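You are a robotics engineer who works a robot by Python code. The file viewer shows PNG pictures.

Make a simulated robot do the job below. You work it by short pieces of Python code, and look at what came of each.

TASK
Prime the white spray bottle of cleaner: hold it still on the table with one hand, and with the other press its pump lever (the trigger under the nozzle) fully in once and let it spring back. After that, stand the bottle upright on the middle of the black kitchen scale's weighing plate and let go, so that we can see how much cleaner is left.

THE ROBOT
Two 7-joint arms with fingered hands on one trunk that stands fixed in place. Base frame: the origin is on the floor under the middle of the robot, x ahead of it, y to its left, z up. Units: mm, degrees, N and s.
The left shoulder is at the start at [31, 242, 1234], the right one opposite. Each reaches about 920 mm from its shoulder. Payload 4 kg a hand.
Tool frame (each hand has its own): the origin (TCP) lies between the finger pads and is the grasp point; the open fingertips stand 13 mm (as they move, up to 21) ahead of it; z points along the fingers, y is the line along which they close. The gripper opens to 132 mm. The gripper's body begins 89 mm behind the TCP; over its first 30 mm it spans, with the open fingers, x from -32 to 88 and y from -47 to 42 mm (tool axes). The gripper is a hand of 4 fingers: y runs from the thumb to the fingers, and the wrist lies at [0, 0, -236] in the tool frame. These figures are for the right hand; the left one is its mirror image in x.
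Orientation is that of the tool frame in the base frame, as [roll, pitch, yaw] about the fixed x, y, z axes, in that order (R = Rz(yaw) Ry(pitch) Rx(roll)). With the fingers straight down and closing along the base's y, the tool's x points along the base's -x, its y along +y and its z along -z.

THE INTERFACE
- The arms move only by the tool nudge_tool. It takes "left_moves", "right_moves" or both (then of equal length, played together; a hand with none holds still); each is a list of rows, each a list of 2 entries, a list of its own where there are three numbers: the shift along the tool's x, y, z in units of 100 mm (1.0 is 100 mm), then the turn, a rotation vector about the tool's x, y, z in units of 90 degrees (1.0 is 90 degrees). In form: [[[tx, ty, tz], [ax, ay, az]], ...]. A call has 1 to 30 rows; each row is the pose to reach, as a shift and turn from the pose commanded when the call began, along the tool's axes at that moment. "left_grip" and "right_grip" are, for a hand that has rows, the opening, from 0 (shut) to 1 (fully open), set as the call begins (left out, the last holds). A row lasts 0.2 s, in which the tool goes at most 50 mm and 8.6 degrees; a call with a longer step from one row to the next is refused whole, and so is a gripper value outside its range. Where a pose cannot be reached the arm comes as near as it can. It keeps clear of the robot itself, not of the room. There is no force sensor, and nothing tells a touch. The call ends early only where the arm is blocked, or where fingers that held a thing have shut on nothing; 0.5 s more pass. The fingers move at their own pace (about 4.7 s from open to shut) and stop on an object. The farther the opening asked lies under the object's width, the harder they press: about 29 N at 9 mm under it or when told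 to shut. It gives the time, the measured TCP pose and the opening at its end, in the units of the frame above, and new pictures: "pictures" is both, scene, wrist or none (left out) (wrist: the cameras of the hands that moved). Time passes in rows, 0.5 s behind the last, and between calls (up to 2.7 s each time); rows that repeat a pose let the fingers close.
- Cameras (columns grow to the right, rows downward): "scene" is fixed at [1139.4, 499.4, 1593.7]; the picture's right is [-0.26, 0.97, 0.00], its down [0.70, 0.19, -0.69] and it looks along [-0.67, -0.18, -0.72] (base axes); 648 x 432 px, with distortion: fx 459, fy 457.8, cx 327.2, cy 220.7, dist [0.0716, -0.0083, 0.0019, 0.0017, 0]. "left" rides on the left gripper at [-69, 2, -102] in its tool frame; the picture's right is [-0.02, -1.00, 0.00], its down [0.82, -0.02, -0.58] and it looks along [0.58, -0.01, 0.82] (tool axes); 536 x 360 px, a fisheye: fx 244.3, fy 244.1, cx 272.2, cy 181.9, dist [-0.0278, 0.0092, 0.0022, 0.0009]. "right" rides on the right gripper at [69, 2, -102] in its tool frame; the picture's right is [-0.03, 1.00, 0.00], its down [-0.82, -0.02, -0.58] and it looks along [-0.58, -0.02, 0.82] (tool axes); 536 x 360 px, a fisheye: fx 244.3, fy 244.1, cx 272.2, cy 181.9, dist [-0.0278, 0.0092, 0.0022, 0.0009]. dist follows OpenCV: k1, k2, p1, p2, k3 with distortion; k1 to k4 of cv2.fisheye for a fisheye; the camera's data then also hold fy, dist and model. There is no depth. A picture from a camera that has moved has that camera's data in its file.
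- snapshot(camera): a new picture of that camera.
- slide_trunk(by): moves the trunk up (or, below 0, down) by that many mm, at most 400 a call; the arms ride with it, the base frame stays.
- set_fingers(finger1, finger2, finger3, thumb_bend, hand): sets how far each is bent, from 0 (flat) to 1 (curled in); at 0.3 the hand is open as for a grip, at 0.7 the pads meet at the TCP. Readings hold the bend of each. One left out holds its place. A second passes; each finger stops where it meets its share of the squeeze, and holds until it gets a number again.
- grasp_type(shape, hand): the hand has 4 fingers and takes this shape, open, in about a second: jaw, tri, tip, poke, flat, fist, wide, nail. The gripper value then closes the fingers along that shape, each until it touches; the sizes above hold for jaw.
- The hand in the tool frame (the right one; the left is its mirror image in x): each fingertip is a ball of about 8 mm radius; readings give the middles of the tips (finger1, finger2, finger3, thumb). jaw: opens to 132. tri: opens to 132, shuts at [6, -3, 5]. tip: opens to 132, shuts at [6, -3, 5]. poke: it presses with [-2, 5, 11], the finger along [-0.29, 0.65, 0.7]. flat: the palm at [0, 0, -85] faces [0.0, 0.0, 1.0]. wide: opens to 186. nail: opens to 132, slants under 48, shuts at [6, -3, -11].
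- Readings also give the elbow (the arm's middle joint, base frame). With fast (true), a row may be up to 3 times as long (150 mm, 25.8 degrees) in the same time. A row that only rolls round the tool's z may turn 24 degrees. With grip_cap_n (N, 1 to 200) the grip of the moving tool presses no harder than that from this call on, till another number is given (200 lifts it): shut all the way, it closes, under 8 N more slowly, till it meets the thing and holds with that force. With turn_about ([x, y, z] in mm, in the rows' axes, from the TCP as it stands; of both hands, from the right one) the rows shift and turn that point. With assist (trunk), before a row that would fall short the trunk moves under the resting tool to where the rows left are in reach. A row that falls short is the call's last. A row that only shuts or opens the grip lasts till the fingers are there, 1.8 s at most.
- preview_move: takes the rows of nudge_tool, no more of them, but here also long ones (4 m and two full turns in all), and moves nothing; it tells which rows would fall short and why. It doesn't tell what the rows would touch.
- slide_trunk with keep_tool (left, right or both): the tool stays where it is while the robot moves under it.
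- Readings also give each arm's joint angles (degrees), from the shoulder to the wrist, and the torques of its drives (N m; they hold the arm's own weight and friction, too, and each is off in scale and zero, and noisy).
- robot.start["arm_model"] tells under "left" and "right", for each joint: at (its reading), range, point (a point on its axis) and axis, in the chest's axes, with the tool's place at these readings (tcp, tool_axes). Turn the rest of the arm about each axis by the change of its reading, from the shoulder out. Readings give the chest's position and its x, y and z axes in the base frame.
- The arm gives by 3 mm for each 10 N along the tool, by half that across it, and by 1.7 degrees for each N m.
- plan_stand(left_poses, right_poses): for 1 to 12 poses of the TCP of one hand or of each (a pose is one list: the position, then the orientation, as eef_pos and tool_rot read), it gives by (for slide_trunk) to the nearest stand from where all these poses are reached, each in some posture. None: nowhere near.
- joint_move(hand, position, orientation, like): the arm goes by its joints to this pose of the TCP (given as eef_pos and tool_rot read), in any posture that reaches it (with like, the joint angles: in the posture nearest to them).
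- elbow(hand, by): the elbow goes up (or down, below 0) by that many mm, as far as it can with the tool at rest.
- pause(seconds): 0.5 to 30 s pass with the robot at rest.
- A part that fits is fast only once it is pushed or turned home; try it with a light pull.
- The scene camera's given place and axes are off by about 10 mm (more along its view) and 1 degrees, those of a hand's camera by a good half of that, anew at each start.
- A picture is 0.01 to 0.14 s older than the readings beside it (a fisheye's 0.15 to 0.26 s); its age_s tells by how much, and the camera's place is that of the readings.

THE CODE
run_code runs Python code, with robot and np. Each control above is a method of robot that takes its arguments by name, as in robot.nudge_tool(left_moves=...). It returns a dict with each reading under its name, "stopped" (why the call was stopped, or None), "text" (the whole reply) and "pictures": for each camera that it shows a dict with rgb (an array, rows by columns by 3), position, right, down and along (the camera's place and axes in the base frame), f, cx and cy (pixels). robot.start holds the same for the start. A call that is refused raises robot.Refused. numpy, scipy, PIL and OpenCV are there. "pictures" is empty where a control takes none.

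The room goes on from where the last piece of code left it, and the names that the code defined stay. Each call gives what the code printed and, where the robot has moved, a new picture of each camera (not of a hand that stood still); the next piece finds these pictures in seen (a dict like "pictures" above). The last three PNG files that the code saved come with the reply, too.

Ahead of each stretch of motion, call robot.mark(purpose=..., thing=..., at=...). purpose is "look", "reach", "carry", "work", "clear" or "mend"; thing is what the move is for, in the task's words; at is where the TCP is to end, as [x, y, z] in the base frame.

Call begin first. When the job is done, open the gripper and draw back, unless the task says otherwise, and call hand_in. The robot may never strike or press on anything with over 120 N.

Request:
begin()

```text
The code runs in /workdir/runs/start0.
time: 0.0
left_eef_pos: [360.2, 438.4, 1163.3]
left_tool_rot: [179.9, 0.0, -179.9]
left_finger_gap: 132.2
left_shape: jaw
left_bend: [0.3, 0.3, 0.3, 0.3]
left_fingertips: [[-18.1, 73.5, 4.1], [18.3, 74.2, 5.4], [18.1, -73.7, 4.2], [-18.7, -74.0, 5.1]]
left_joint angles: [100.4, 82.1, -69.1, 115.2, -75.8, 115.2, -53.5]
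left_joint torques: [11.76, -3.08, 5.95, -1.35, 0.1, -0.1, 0.05]
left_elbow: [106.7, 586.7, 1255.2]
right_eef_pos: [471.7, 20.7, 1122.1]
right_tool_rot: [-180.0, 0.0, -179.8]
right_finger_gap: 132.1
right_shape: jaw
right_bend: [0.3, 0.3, 0.3, 0.3]
right_fingertips: [[18.4, 73.3, 5.5], [-17.3, 73.8, 5.2], [-18.3, -73.8, 4.6], [17.8, -73.6, 4.8]]
right_joint angles: [88.9, 8.5, -64.7, 89.6, 86.0, -114.7, -10.6]
right_joint torques: [20.75, -0.65, 9.59, 1.42, 0.07, -0.34, 0.13]
right_elbow: [385.9, -267.0, 1223.7]
trunk travel left (down, up): [-460.0, 295.0]
chest position: [11.4, -0.4, 1232.7]
chest axes: [[0.9991, 0.0004, -0.0435], [-0.0004, 1.0, -0.0001], [0.0435, 0.0001, 0.9991]]
at 0 s; pictures: scene, right, left
```

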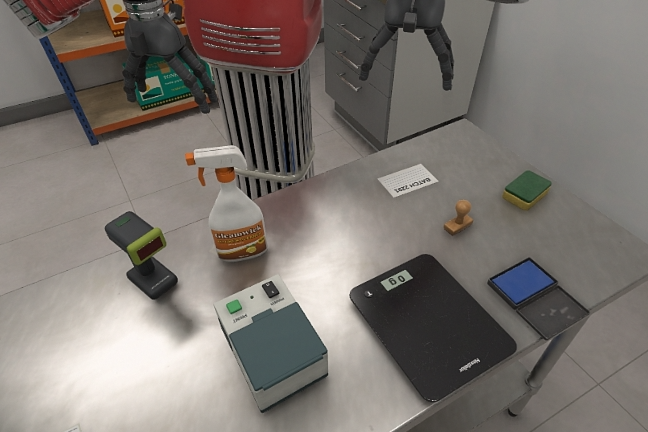

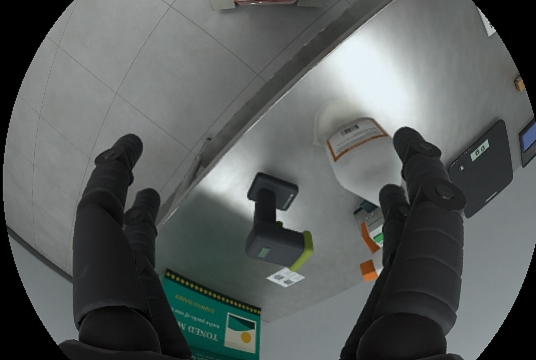

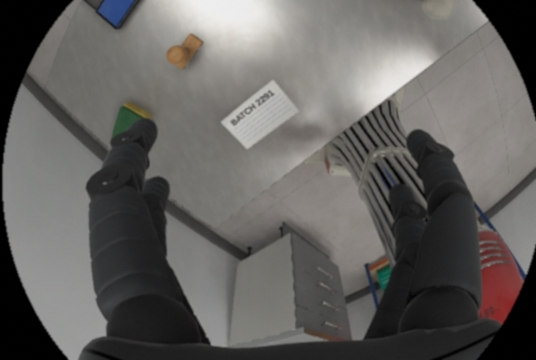

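```python
import cv2, json
from PIL import Image
S=robot.start
print(S.keys())
for k,v in S['pictures'].items():
    print(k,{a:(b if a!='rgb' else b.shape) for a,b in v.items()})
print(json.dumps(S['arm_model'],default=str))
P0=S['pictures']
def crop(p,x0,y0,x1,y1,s,name):
    im=p['rgb'][y0:y1,x0:x1]
    im=cv2.resize(np.asarray(im,dtype=np.uint8),None,fx=s,fy=s,interpolation=cv2.INTER_CUBIC)
    Image.fromarray(im).save(name)
crop(P0['scene'],160,130,300,280,7,'a.png')
crop(P0['right'],290,80,440,300,5,'b.png')
crop(P0['scene'],0,0,648,432,2,'c.png')
```

```text
dict_keys(['stopped', 'text', 'time', 'left_eef_pos', 'left_tool_rot', 'left_finger_gap', 'left_shape', 'left_bend', 'left_fingertips', 'left_joint angles', 'left_joint torques', 'left_elbow', 'right_eef_pos', 'right_tool_rot', 'right_finger_gap', 'right_shape', 'right_bend', 'right_fingertips', 'right_joint angles', 'right_joint torques', 'right_elbow', 'trunk travel left (down, up)', 'chest position', 'chest axes', 'pictures', 'arm_model'])
scene {'position': array([1139.4,  499.4, 1593.7]), 'right': array([-0.2577,  0.9662,  0.    ]), 'down': array([ 0.6976,  0.1861, -0.692 ]), 'along': array([-0.6686, -0.1783, -0.7219]), 'f': 459.0, 'cx': 327.2, 'cy': 220.7, 'fy': 457.8, 'dist': array([ 0.0716, -0.0083,  0.0019,  0.0017,  0.    ]), 'model': 'radial', 'age_s': 0.121, 'rgb': (432, 648, 3)}
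right {'position': array([ 401.7,   23.3, 1222.4]), 'right': array([ 2.370e-02,  9.997e-01, -5.000e-04]), 'down': array([ 0.8158, -0.019 ,  0.5781]), 'along': array([ 0.5779, -0.0141, -0.816 ]), 'f': 244.3, 'cx': 272.2, 'cy': 181.9, 'fy': 244.1, 'dist': array([-0.0278,  0.0092,  0.0022,  0.0009]), 'model': 'fisheye', 'age_s': 0.17, 'rgb': (360, 536, 3)}
left {'position': array([ 429.6,  441.5, 1265.5]), 'right': array([ 2.660e-02, -9.997e-01, -7.000e-04]), 'down': array([-0.815 , -0.0221,  0.5791]), 'along': array([-0.5789, -0.0149, -0.8153]), 'f': 244.3, 'cx': 272.2, 'cy': 181.9, 'fy': 244.1, 'dist': array([-0.0278,  0.0092,  0.0022,  0.0009]), 'model': 'fisheye', 'age_s': 0.2, 'rgb': (360, 536, 3)}
{"left": {"at": [100.36, 82.07, -69.14, 115.18, -75.83, 115.23, -53.46], "range": [[-66.0, 170.0], [-23.0, 147.0], [-147.0, 147.0], [2.0, 144.0], [-164.0, 164.0], [-115.0, 115.0], [-172.0, 172.0]], "point": [[19.0, 170.3, 1.5], [19.0, 242.3, 1.5], [33.4, 347.4, 4.1], [93.1, 588.6, 26.3], [181.9, 558.3, 81.6], [339.0, 438.9, 183.1], [341.4, 438.9, 128.2]], "axis": [[0.0, -1.0, -0.0001], [-0.1806, -0.0001, 0.9836], [-0.1357, -0.9904, -0.025], [0.5156, -0.0491, -0.8554], [-0.7079, 0.5381, -0.4576], [0.5943, 0.8038, 0.0259], [-0.0436, 0.0, 0.999]], "slides": [false, false, false, false, false, false, false], "tcp": [349.3, 438.9, -53.0], "tool_axes": [[-0.999, -0.0006, -0.0436], [-0.0006, 1.0, -0.0001], [0.0436, 0.0, -0.999]]}, "right": {"at": [88.94, 8.47, -64.67, 89.56, 85.96, -114.74, -10.63], "range": [[-66.0, 170.0], [-23.0, 147.0], [-147.0, 147.0], [2.0, 144.0], [-164.0, 164.0], [-115.0, 115.0], [-172.0, 172.0]], "point": [[19.0, -170.5, 1.5], [19.0, -242.5, 1.5], [123.9, -258.1, -0.4], [373.0, -267.0, 8.4], [419.0, -178.5, 52.2], [451.9, 19.7, 146.5], [454.3, 19.7, 91.6]],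 "axis": [[0.0, -1.0, -0.0001], [-0.0177, 0.0001, -0.9998], [0.9889, -0.1473, -0.0175], [-0.047, -0.4232, 0.9048], [0.1483, 0.8928, 0.4253], [0.9821, -0.1836, 0.0429], [0.0436, -0.0002, -0.999]], "slides": [false, false, false, false, false, false, false], "tcp": [462.2, 19.6, -89.6], "tool_axes": [[-0.999, -0.0008, -0.0436], [-0.0008, 1.0, -0.0002], [0.0436, -0.0002, -0.999]]}}
at 0 s; pictures: a.png, b.png, c.png
```

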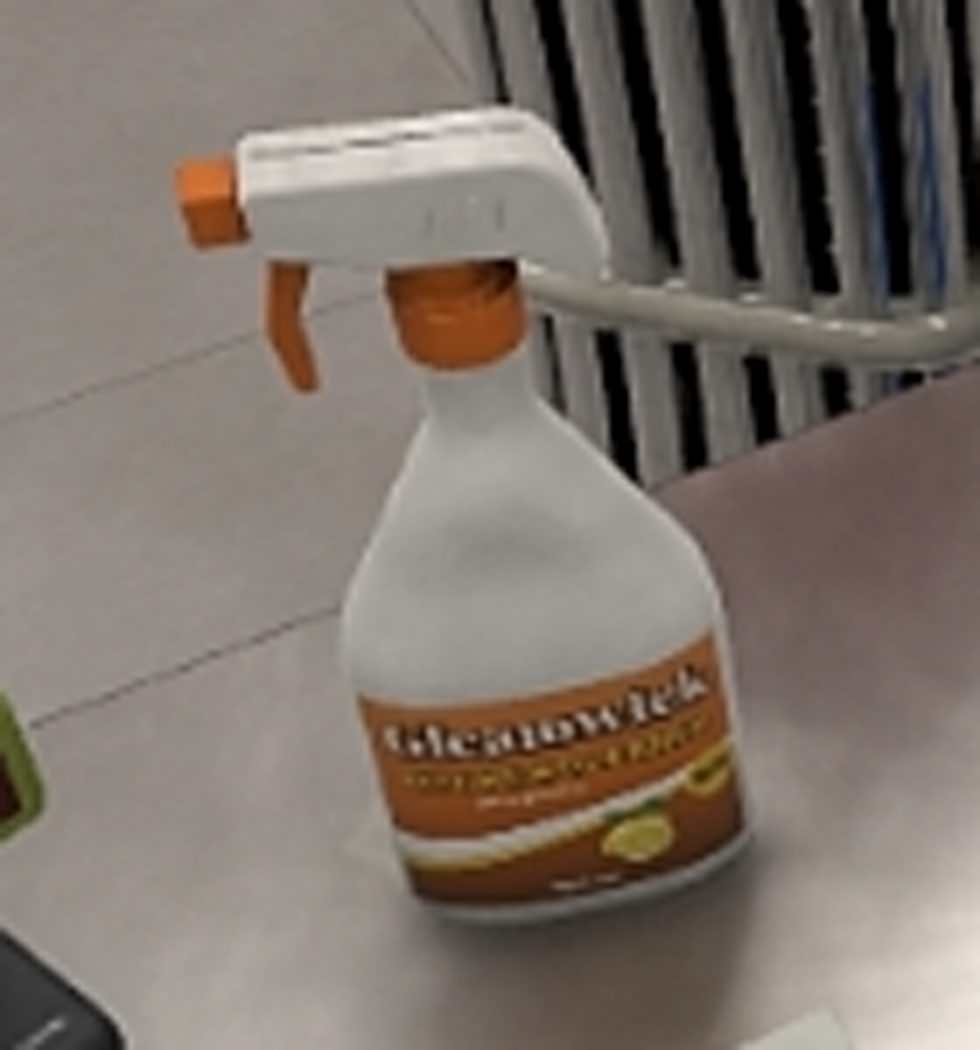

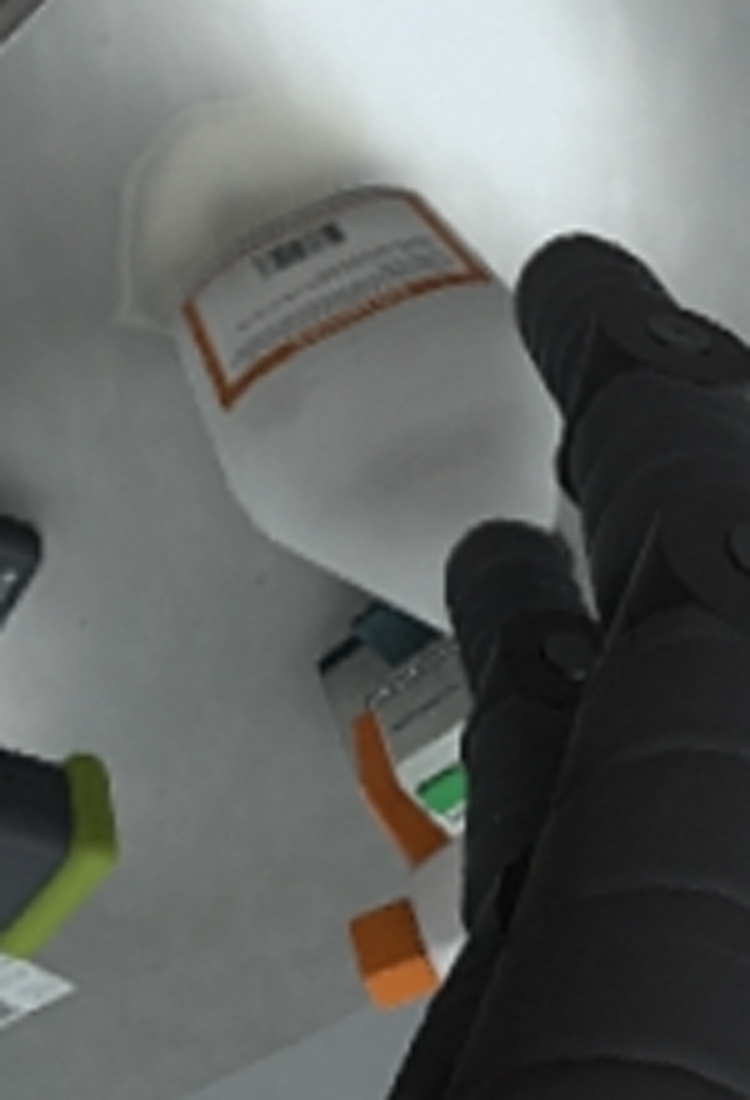

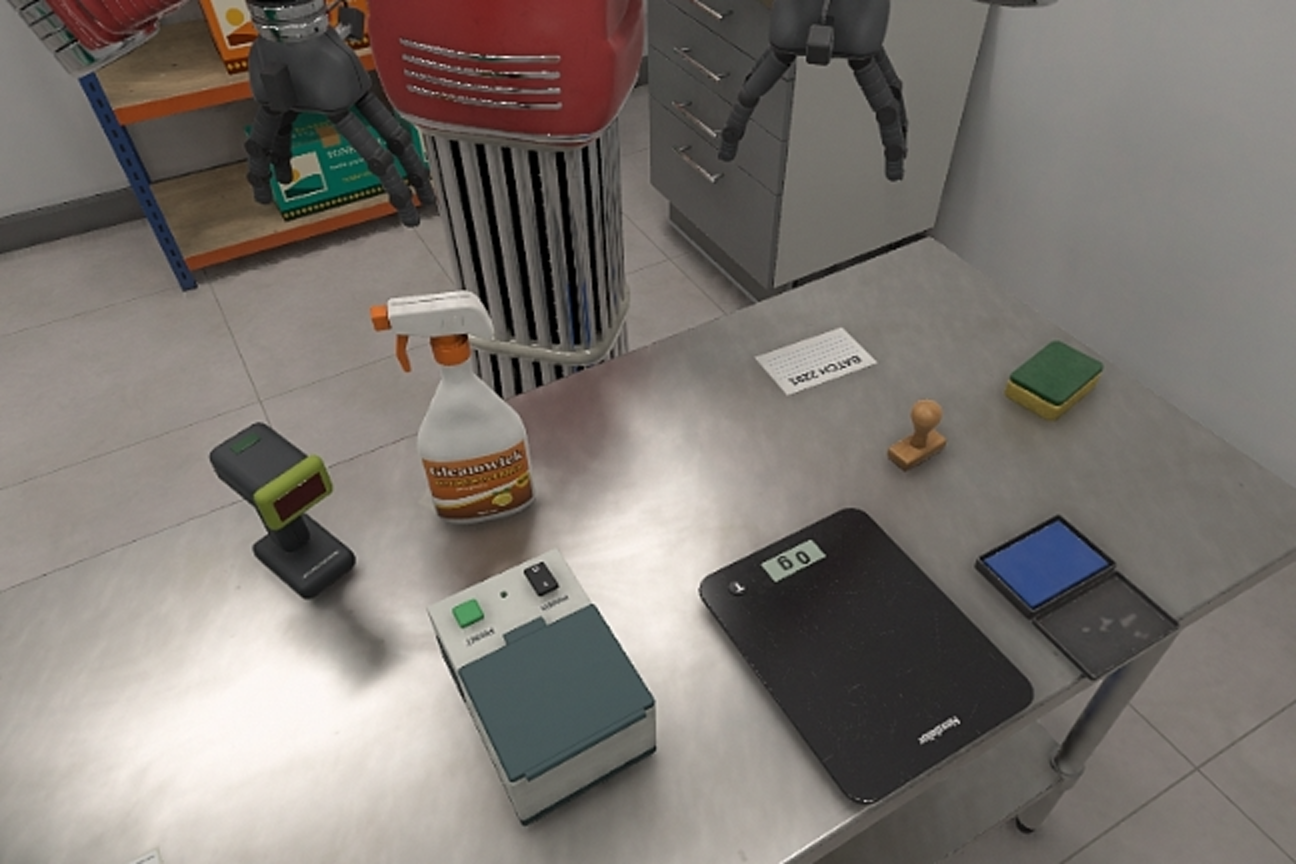

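```python
from scipy.spatial.transform import Rotation as Rot
np.set_printoptions(precision=1,suppress=True)
def Kof(p): return np.array([[p['f'],0,p['cx']],[0,p['fy'],p['cy']],[0,0,1.]])
def ray(p,uv):
    uv=np.array(uv,float).reshape(1,1,2)
    if p['model']=='fisheye': n=cv2.fisheye.undistortPoints(uv,Kof(p),np.array(p['dist'],float).reshape(4,1))[0,0]
    else: n=cv2.undistortPoints(uv,Kof(p),np.array(p['dist'],float))[0,0]
    d=n[0]*np.array(p['right'])+n[1]*np.array(p['down'])+np.array(p['along'])
    return np.array(p['position'],float),d/np.linalg.norm(d)
def proj(p,X):
    X=np.atleast_2d(np.array(X,float))-p['position']
    c=np.stack([X@p['right'],X@p['down'],X@p['along']],1)
    if p['model']=='fisheye':
        r=np.hypot(c[:,0],c[:,1]);th=np.arctan2(r,c[:,2]);k=p['dist']
        td=th*(1+k[0]*th**2+k[1]*th**4+k[2]*th**6+k[3]*th**8)
        return np.stack([p['f']*td*c[:,0]/r+p['cx'],p['fy']*td*c[:,1]/r+p['cy']],1)
    return cv2.projectPoints(c.reshape(-1,1,3),np.zeros(3),np.zeros(3),Kof(p),np.array(p['dist'],float))[0][:,0]
def tri(*obs):
    A=np.zeros((3,3));b=np.zeros(3);rs=[]
    for p,uv in obs:
        o,d=ray(p,uv);M=np.eye(3)-np.outer(d,d);A+=M;b+=M@o;rs.append((o,M))
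    X=np.linalg.solve(A,b)
    return X,[round(float(np.linalg.norm(M@(X-o))),1) for o,M in rs]
def onz(p,uv,z):
    o,d=ray(p,uv);return o+d*(z-o[2])/d[2]
sc,rc,lc=P0['scene'],P0['right'],P0['left']
def un(x,y,x0,y0,s): return ((x+.5)/s-.5+x0,(y+.5)/s-.5+y0)
print('trigger tip',tri((sc,un(307,390,160,130,7)),(rc,un(364,716,290,80,5))))
print('nozzle',tri((sc,un(210,200,160,130,7)),(rc,un(392,955,290,80,5))))
crop(sc,340,140,600,410,4,'a.png')
crop(lc,80,0,330,170,4,'b.png')
crop(rc,420,0,536,230,5,'c.png')
```

```text
trigger tip (array([ 593.8,  121.7, 1035.4]), [0.0, 0.0])
nozzle (array([ 597.7,  111.8, 1098.5]), [0.2, 0.2])
at 0 s; pictures: a.png, b.png, c.png
```

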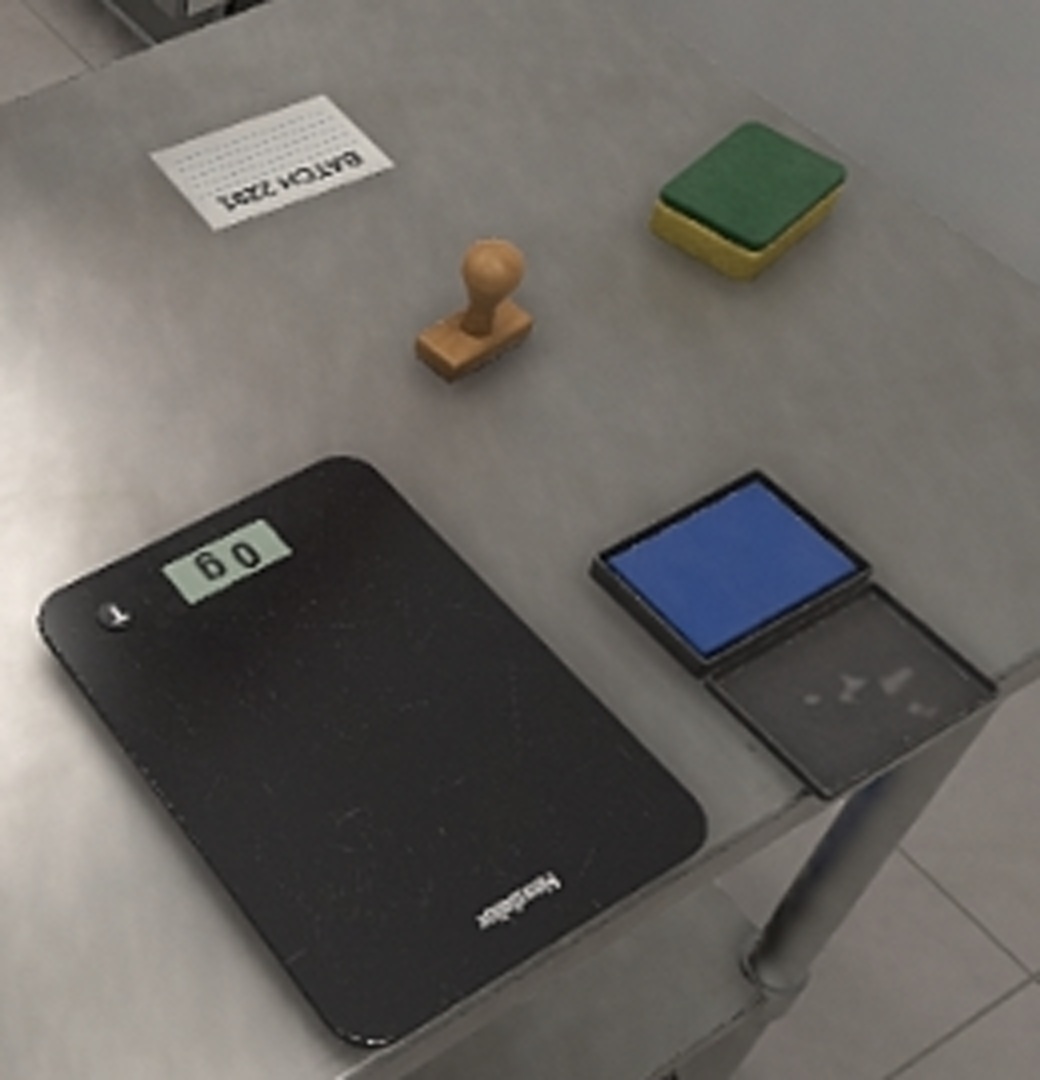

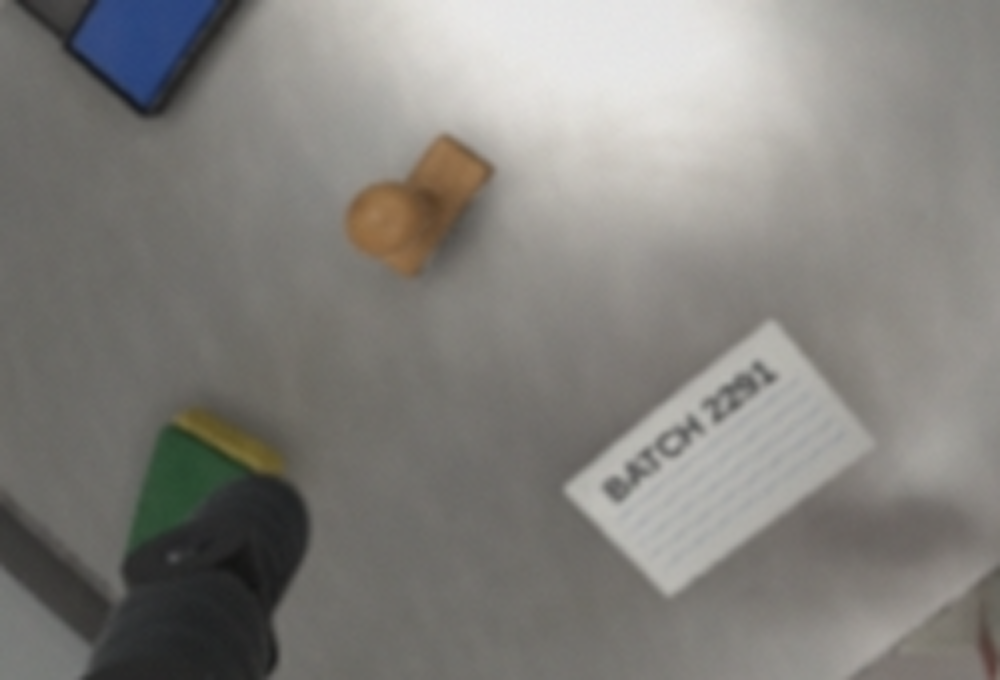

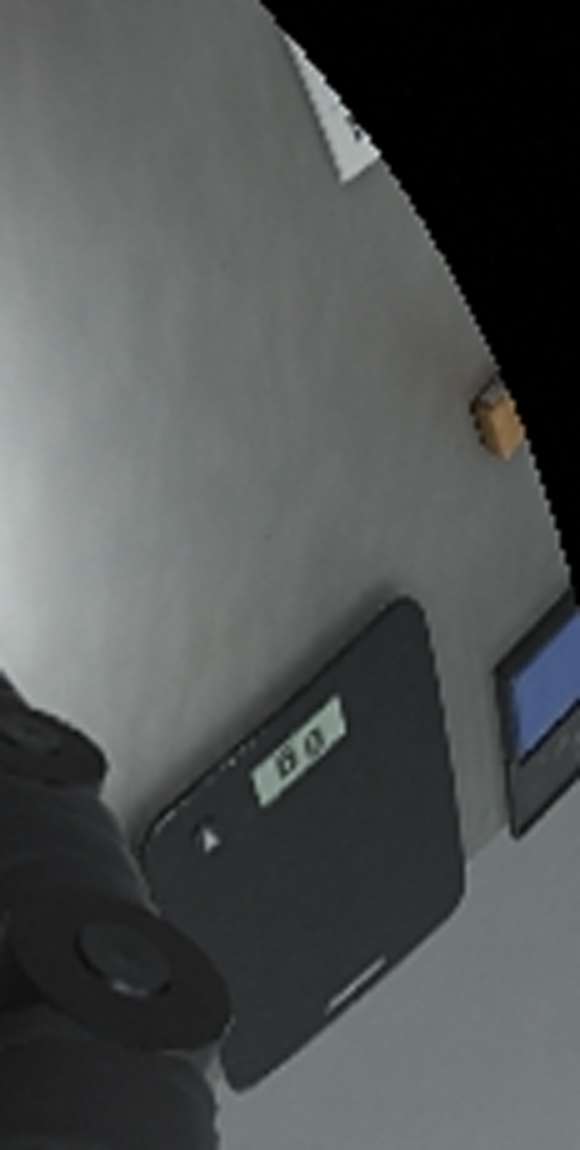

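```python
A=lambda x,y:un(x,y,340,140,4); B=lambda x,y:un(x,y,80,0,4); C=lambda x,y:un(x,y,420,0,5)
M={'card1':[(sc,A(214,230)),(lc,B(773,317)),(rc,C(343,184))],
'card2':[(sc,A(396,165)),(lc,B(562,489))],
'card3':[(sc,A(325,95)),(lc,B(670,599))],
'card4':[(sc,A(149,153)),(lc,B(877,444))],
'knob':[(sc,A(493,267)),(lc,B(385,219))],
'd1':[(sc,A(162,569)),(rc,C(250,772))],
'd2':[(sc,A(263,519)),(rc,C(339,696))],
'd3':[(sc,A(293,551)),(rc,C(347,733))],
'd4':[(sc,A(192,605)),(rc,C(263,808))],
'tare':[(sc,A(116,613)),(rc,C(208,838))],
'logo':[(sc,A(518,900)),(rc,C(357,984))],
'ink':[(sc,A(757,484)),(lc,B(144,102))],
}
for k,v in M.items(): print(k,tri(*v))
def pose(r,h): return np.array(r[h+'_eef_pos'],float),Rot.from_euler('xyz',r[h+'_tool_rot'],degrees=True).as_matrix()
def over(p,pts,x0,y0,x1,y1,s,name,lines=()):
    im=cv2.resize(np.asarray(p['rgb'][y0:y1,x0:x1],dtype=np.uint8),None,fx=s,fy=s,interpolation=cv2.INTER_CUBIC).copy()
    f=lambda X:((proj(p,X)-[x0,y0]+.5)*s-.5).round().astype(int)
    if len(pts):
        for u in f(pts): cv2.circle(im,tuple(int(a) for a in u),3,(255,0,0),-1)
    for L in lines: cv2.polylines(im,[f(L).astype(np.int32)],False,(0,255,255),1)
    Image.fromarray(im).save(name)
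def tips(r,h):
    t,R=pose(r,h);return t+np.array(r[h+'_fingertips'])@R.T
over(sc,tips(S,'right'),100,0,240,130,7,'a.png')
over(sc,tips(S,'left'),340,0,480,110,7,'b.png')
over(rc,tips(S,'right'),0,0,536,360,2,'c.png')
```

```text
card1 (array([340.5, 440.9, 847. ]), [7.3, 7.5, 4.7])
card2 (array([271.1, 536.2, 864.6]), [6.2, 6.2])
card3 (array([217.8, 488. , 867.2]), [5.6, 5.6])
card4 (array([297.3, 395.6, 867.3]), [2.9, 2.9])
knob (array([402.3, 588.5, 915.6]), [7.4, 7.4])
d1 (array([594.3, 458.7, 856.2]), [3.5, 3.5])
d2 (array([551.9, 502.5, 858.1]), [3.1, 3.1])
d3 (array([569.3, 519. , 858.9]), [3.8, 3.8])
d4 (array([612.1, 476.6, 857.1]), [3.3, 3.3])
tare (array([627.4, 442.4, 859.2]), [3.1, 3.1])
logo (array([724.1, 633.4, 856.8]), [3.3, 3.3])
ink (array([473.8, 729. , 864.5]), [9.0, 9.0])
at 0 s; pictures: a.png, b.png, c.png
```

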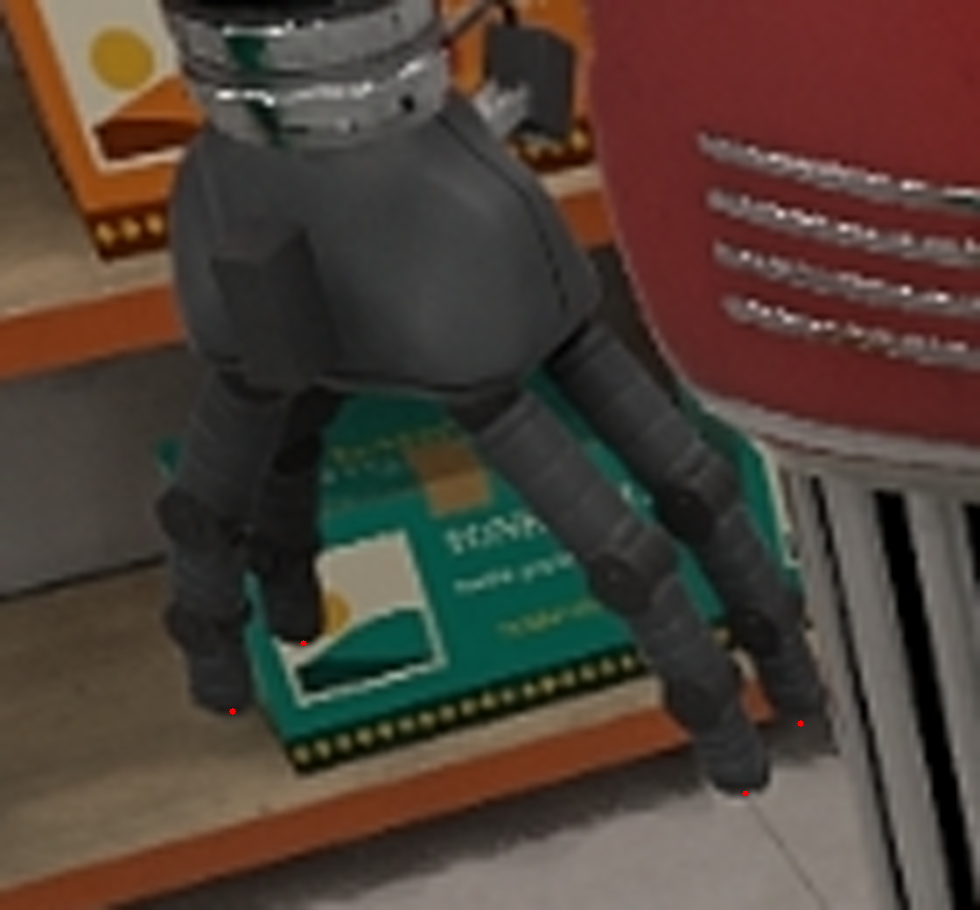

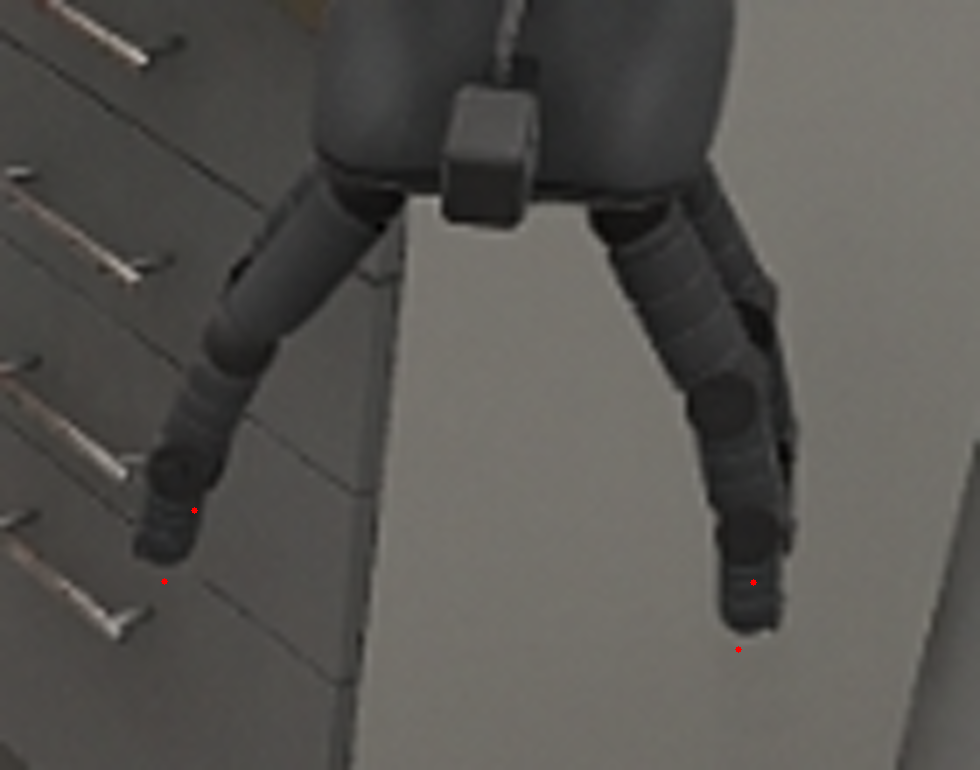

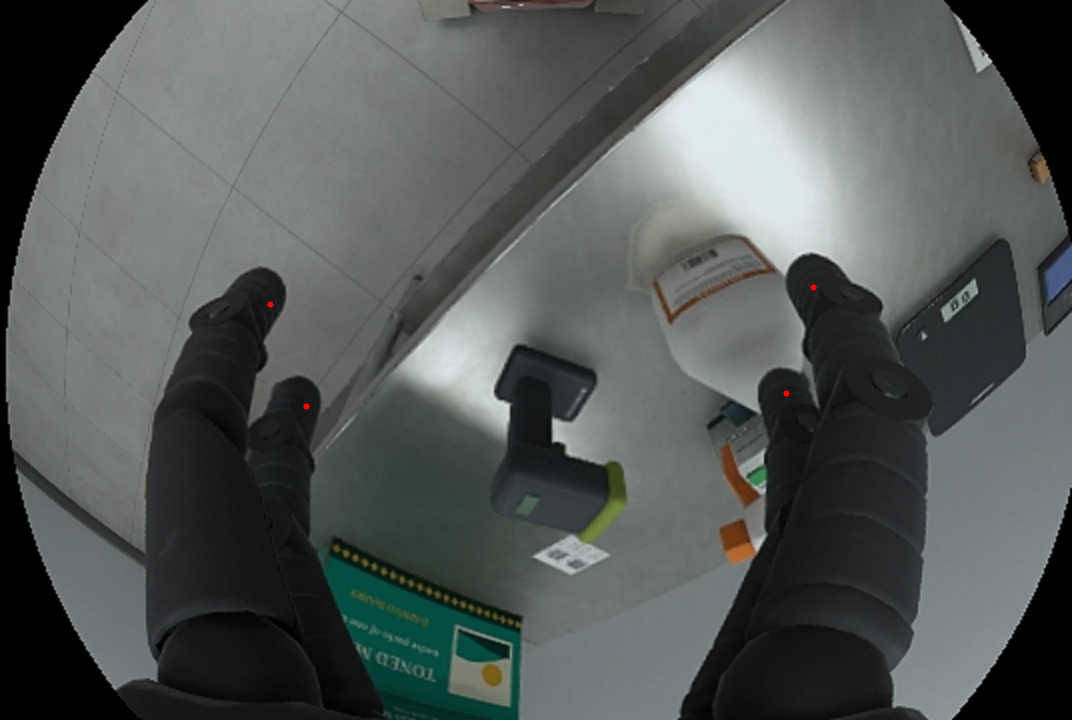

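```python
def avg(cam,n=6):
    ps=[robot.snapshot(camera=cam)['pictures'][cam] for _ in range(n)]
    p=dict(ps[-1]);p['rgb']=np.mean([q['rgb'].astype(float) for q in ps],0).round().astype(np.uint8);return p
sc,rc,lc=avg('scene',3),avg('right',3),avg('left',3)
def cropg(p,x0,y0,x1,y1,s,name,g=0.6):
    q=dict(p);q['rgb']=(255*(p['rgb']/255.)**g).astype(np.uint8);crop(q,x0,y0,x1,y1,s,name)
cropg(sc,50,195,340,432,4,'a.png',0.7)
cropg(rc,230,160,400,300,7,'b.png',0.7)
cropg(lc,100,100,470,230,3,'c.png',0.6)
```

```text
at 0 s; pictures: a.png, b.png, c.png
```

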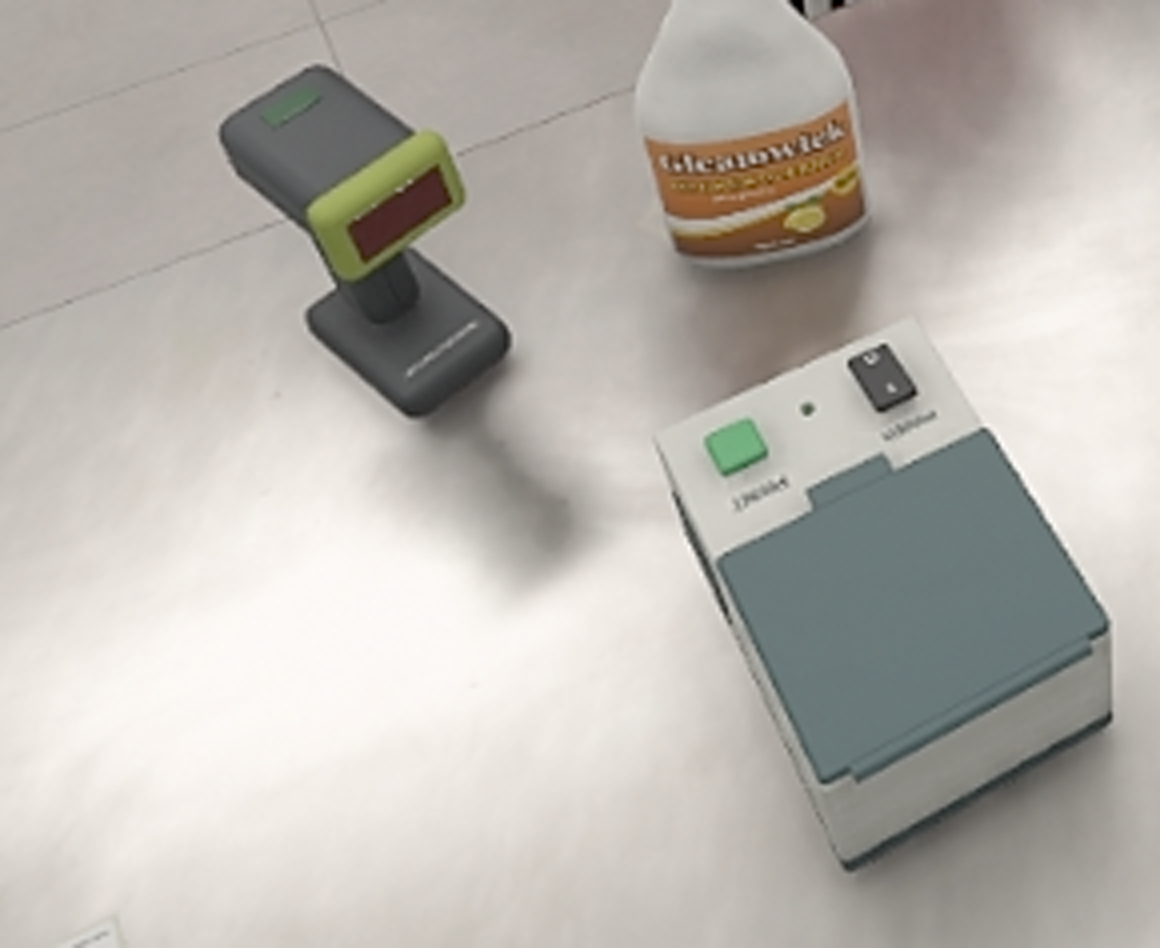

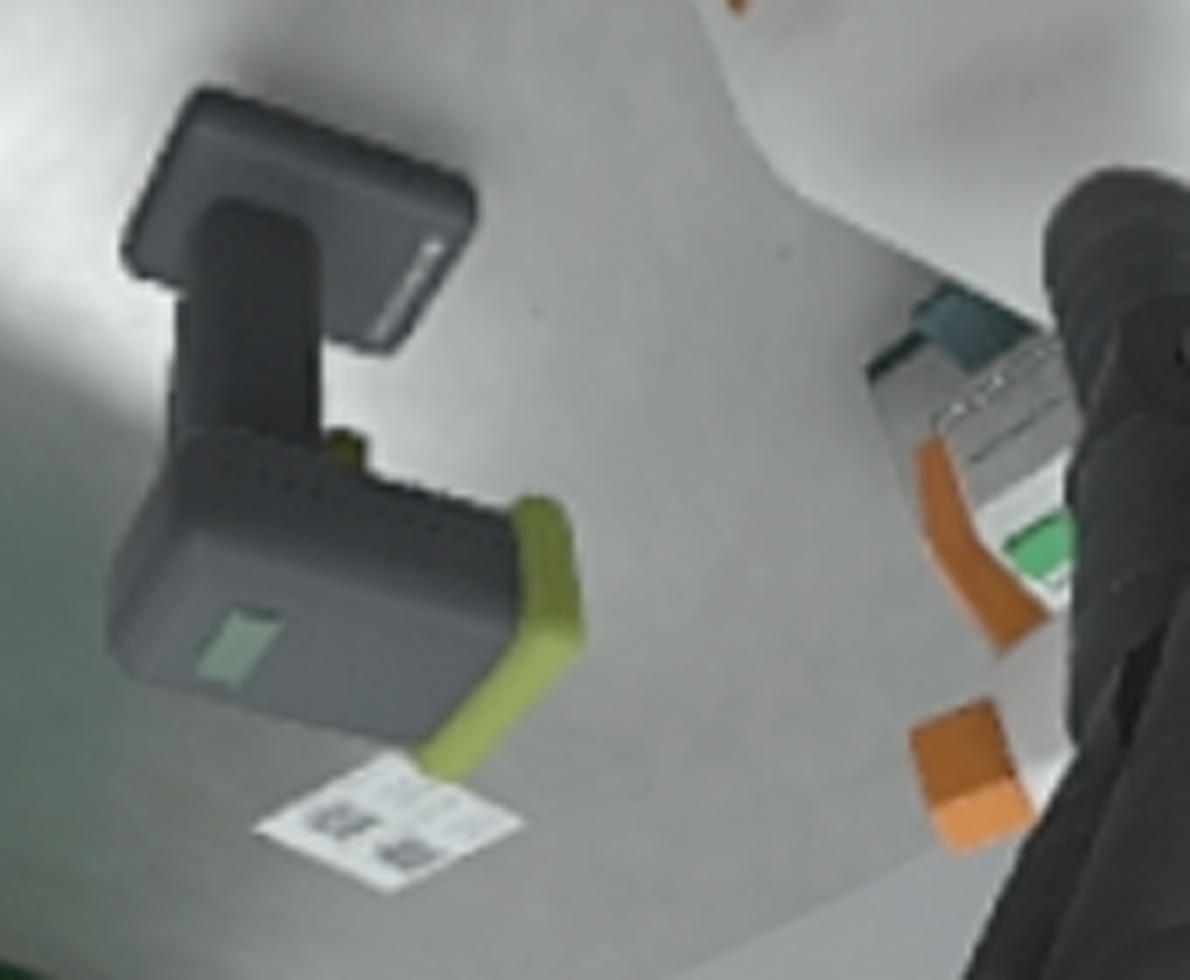

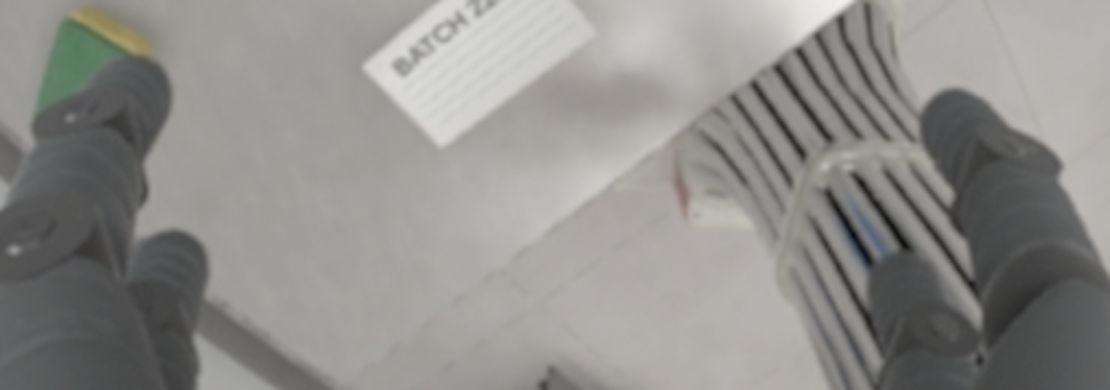

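```python
from scipy.optimize import least_squares
sc['cam']='scene';rc['cam']='right';lc['cam']='left'
for k in P0: P0[k]['cam']=k
A2=lambda x,y:un(x,y,50,195,4); B2=lambda x,y:un(x,y,230,160,7); C2=lambda x,y:un(x,y,100,100,3)
A0=lambda x,y:un(x,y,160,130,7)
M.update({'led':[(sc,A2(291,107)),(rc,B2(240,647))],
'slogo':[(sc,A2(441,349)),(rc,B2(406,289))],
'qr':[(sc,A2(115,915)),(rc,B2(527,821))],
'sp1':[(sc,A2(276,395))],
'ttip':[(sc,A0(307,390)),(rc,B2(931,440))],
'noztop':[(sc,A0(205,180)),(rc,B2(980,815))],
})
M.pop('sp1')
def nomtips(r,h):
    t,R=pose(r,h);sx=1 if h=='right' else -1
    return t+np.array([[18*sx,74,5],[-18*sx,74,5],[-18*sx,-74,5],[18*sx,-74,5]])@R.T
tr,tl=nomtips(S,'right'),nomtips(S,'left')
KN=[(sc,un(797,697,100,0,7),tr[0],.7),(sc,un(738,762,100,0,7),tr[1],.7),(sc,un(220,685,100,0,7),tr[2],.7),(sc,un(295,617,100,0,7),tr[3],.7),
(sc,un(750,603,340,0,7),tl[0],.7),(sc,un(163,537,340,0,7),tl[3],.7),
(rc,un(812,280,0,0,2),tr[0],2),(rc,B2(1122,247),tr[1],2),(rc,un(297,399,0,0,2),tr[2],2),(rc,un(261,293,0,0,2),tr[3],2),
(lc,C2(132,93),tl[0],2),(lc,C2(173,264),tl[1],2),(lc,C2(903,285),tl[2],2),(lc,C2(957,125),tl[3],2)]
CAM={'scene':np.zeros(6),'left':np.zeros(6),'right':np.zeros(6)}
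def cor(p,cam=None,CAMS=None):
    c=(CAMS or CAM)[cam or p['cam']]
    R=np.stack([p['right'],p['down'],p['along']],1)
    R2=R@Rot.from_rotvec(np.radians(c[3:])).as_matrix()
    q=dict(p);q['position']=p['position']+R@c[:3];q['right'],q['down'],q['along']=R2.T;return q
PL={'table':['card1','card2','card3','card4','qr'],'plate':['d1','d2','d3','d4','logo']}
def BA(verbose=True):
    global CAM,PT,ZP
    ks=list(M);x0=np.concatenate([np.zeros(18)]+[tri(*M[k])[0] for k in ks]+[[850,860]])
    def f(x):
        Cs={'scene':x[:6],'left':x[6:12],'right':x[12:18]};X=dict(zip(ks,x[18:-2].reshape(-1,3)));r=[]
        r+=list(x[:6]/[7,7,12,.7,.7,.7])+list(x[6:12]/[3.5,3.5,5,.4,.4,.4])+list(x[12:18]/[3.5,3.5,5,.4,.4,.4])
        for k in ks:
            for p,uv in M[k]: r+=list((proj(cor(p,None,Cs),X[k])[0]-uv)/.5)
        for p,uv,Y,s in KN: r+=list((proj(cor(p,None,Cs),Y)[0]-uv)/s)
        for i,n in enumerate(PL): r+=[(X[k][2]-x[-2+i])/.4 for k in PL[n]]
        return np.array(r)
    o=least_squares(f,x0,loss='soft_l1');x=o.x
    sd=np.sqrt(np.diag(np.linalg.inv(o.jac.T@o.jac)))
    CAM={'scene':x[:6],'left':x[6:12],'right':x[12:18]};PT=dict(zip(ks,x[18:-2].reshape(-1,3)));ZP=x[-2:]
    print({k:np.round(v,2).tolist() for k,v in CAM.items()},'planes',ZP,sd[-2:],'rms',np.sqrt(np.mean(o.fun**2)))
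    if verbose:
        for i,k in enumerate(ks): print(k,PT[k],sd[18+3*i:21+3*i],[round(float(np.linalg.norm(proj(cor(p),PT[k])[0]-uv)),1) for p,uv in M[k]])
        print([ (proj(cor(p),Y)[0]-uv).round(1).tolist() for p,uv,Y,s in KN])
BA()
```

```text
{'scene': [2.47, 27.31, 12.97, 1.32, -0.26, 0.25], 'left': [-4.54, 3.41, 2.82, -0.39, -0.02, -0.35], 'right': [2.94, 3.97, 1.73, 1.18, -0.14, 0.85]} planes [851.5 857.6] [2.7 2.9] rms 2.116781464361533
card1 [340.9 443.5 851.4] [2.7 1.5 2.7] [1.0, 0.3, 0.6]
card2 [259.6 538.5 851.5] [3.4 1.8 2.7] [0.2, 0.1]
card3 [202.4 489.4 851.5] [3.9 1.8 2.8] [0.2, 0.2]
card4 [284.8 395.4 851.5] [3.1 1.7 2.7] [0.6, 0.3]
knob [395.4 592.  902.9] [2.4 1.6 2.4] [0.3, 0.2]
d1 [598.7 458.1 857.4] [2.5 1.5 2.9] [0.3, 0.6]
d2 [556.7 501.2 857.7] [2.6 1.5 2.9] [0.2, 0.7]
d3 [573.5 517.7 857.7] [2.9 1.5 2.9] [0.4, 0.8]
d4 [616.4 475.6 857.5] [2.4 1.5 2.9] [0.1, 0.3]
tare [631.1 442.1 858.1] [2.3 1.4 2.8] [0.1, 0.2]
logo [728.6 628.2 857.5] [2.6 1.9 3. ] [0.1, 0.3]
ink [468.2 732.1 854.2] [3.  2.2 2.8] [0.0, 0.0]
led [686.1   5.1 992.6] [1.4 1.2 1.4] [0.3, 0.3]
slogo [702.5  46.9 853.3] [1.6 1.4 2. ] [0.1, 0.1]
qr [968.6  65.8 851.7] [1.9 3.3 2.7] [0.4, 11.1]
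ttip [ 598.7  125.1 1029.4] [1.2 1.  1.2] [0.2, 0.1]
noztop [ 606.   115.7 1099.2] [1.4 1.2 1.1] [0.7, 0.3]
[[-0.0, -0.8], [0.0, -0.2], [0.6, -0.2], [0.1, 0.2], [-0.2, 0.2], [0.6, 0.3], [-1.5, -0.9], [0.9, -1.1], [-0.3, 3.0], [-1.0, 4.2], [-0.1, 1.4], [0.1, -0.7], [-0.6, -1.8], [-0.3, -0.0]]
at 0 s; pictures: none, as the robot has not moved
```

```python
M.pop('qr');PL['table'].remove('qr')
BA()
s_=cor(sc);r_=cor(rc)
print('qr check',(proj(r_,onz(s_,A2(115,915),ZP[0]))[0]-[230,160]+.5)*7)
crop(sc,175,138,255,200,14,'a.png')
crop(rc,310,100,410,210,9,'b.png')
crop(sc,195,180,280,270,11,'c.png')
```

```text
{'scene': [1.57, 4.47, 7.17, -0.23, -0.24, 0.47], 'left': [-4.36, 3.96, 3.12, -0.06, -0.12, -0.35], 'right': [2.47, 1.83, 1.71, -0.14, -0.13, -0.06]} planes [838.9 854.8] [2.6 2.2] rms 0.3729246028507627
card1 [340.3 444.4 838.9] [1.8 1.4 2.6] [0.1, 0.1, 0.1]
card2 [256.7 541.3 838.9] [2.4 1.8 2.6] [0.1, 0.1]
card3 [198.6 491.2 838.8] [2.8 1.8 2.6] [0.4, 0.2]
card4 [282.4 395.  838.9] [2.2 1.5 2.6] [0.2, 0.1]
knob [396.8 594.  898.7] [1.9 1.6 2.3] [0.2, 0.2]
d1 [600.2 458.4 854.6] [1.9 1.4 2.2] [0.2, 0.5]
d2 [557.9 501.9 854.8] [1.9 1.5 2.2] [0.1, 0.3]
d3 [574.8 518.6 854.9] [2.1 1.5 2.2] [0.3, 0.4]
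d4 [617.8 476.2 854.7] [1.8 1.4 2.2] [0.0, 0.1]
tare [633.  442.2 856.9] [1.8 1.4 2.2] [0.1, 0.1]
logo [729.4 631.  854.8] [2.  1.8 2.2] [0.1, 0.2]
ink [470.7 735.3 851. ] [2.4 2.1 2.5] [0.0, 0.0]
led [689.    6.  998.8] [1.3 1.1 1.5] [0.1, 0.1]
slogo [708.4  47.  859.1] [1.6 1.3 2. ] [0.0, 0.0]
ttip [ 599.4  124.9 1032.3] [1.1 1.  1.1] [0.4, 0.2]
noztop [ 604.7  115.9 1102.4] [1.3 1.  1. ] [0.0, 0.0]
[[-0.3, -0.7], [-0.0, 0.4], [0.2, 0.1], [-0.4, 0.0], [-0.2, 0.1], [0.5, -0.0], [0.3, 0.3], [1.3, -0.9], [0.1, -0.6], [-0.2, 0.9], [-0.1, 1.6], [0.1, -0.3], [-0.2, -1.4], [0.0, 0.1]]
qr check [396.1 760.7]
at 0 s; pictures: a.png, b.png, c.png
```

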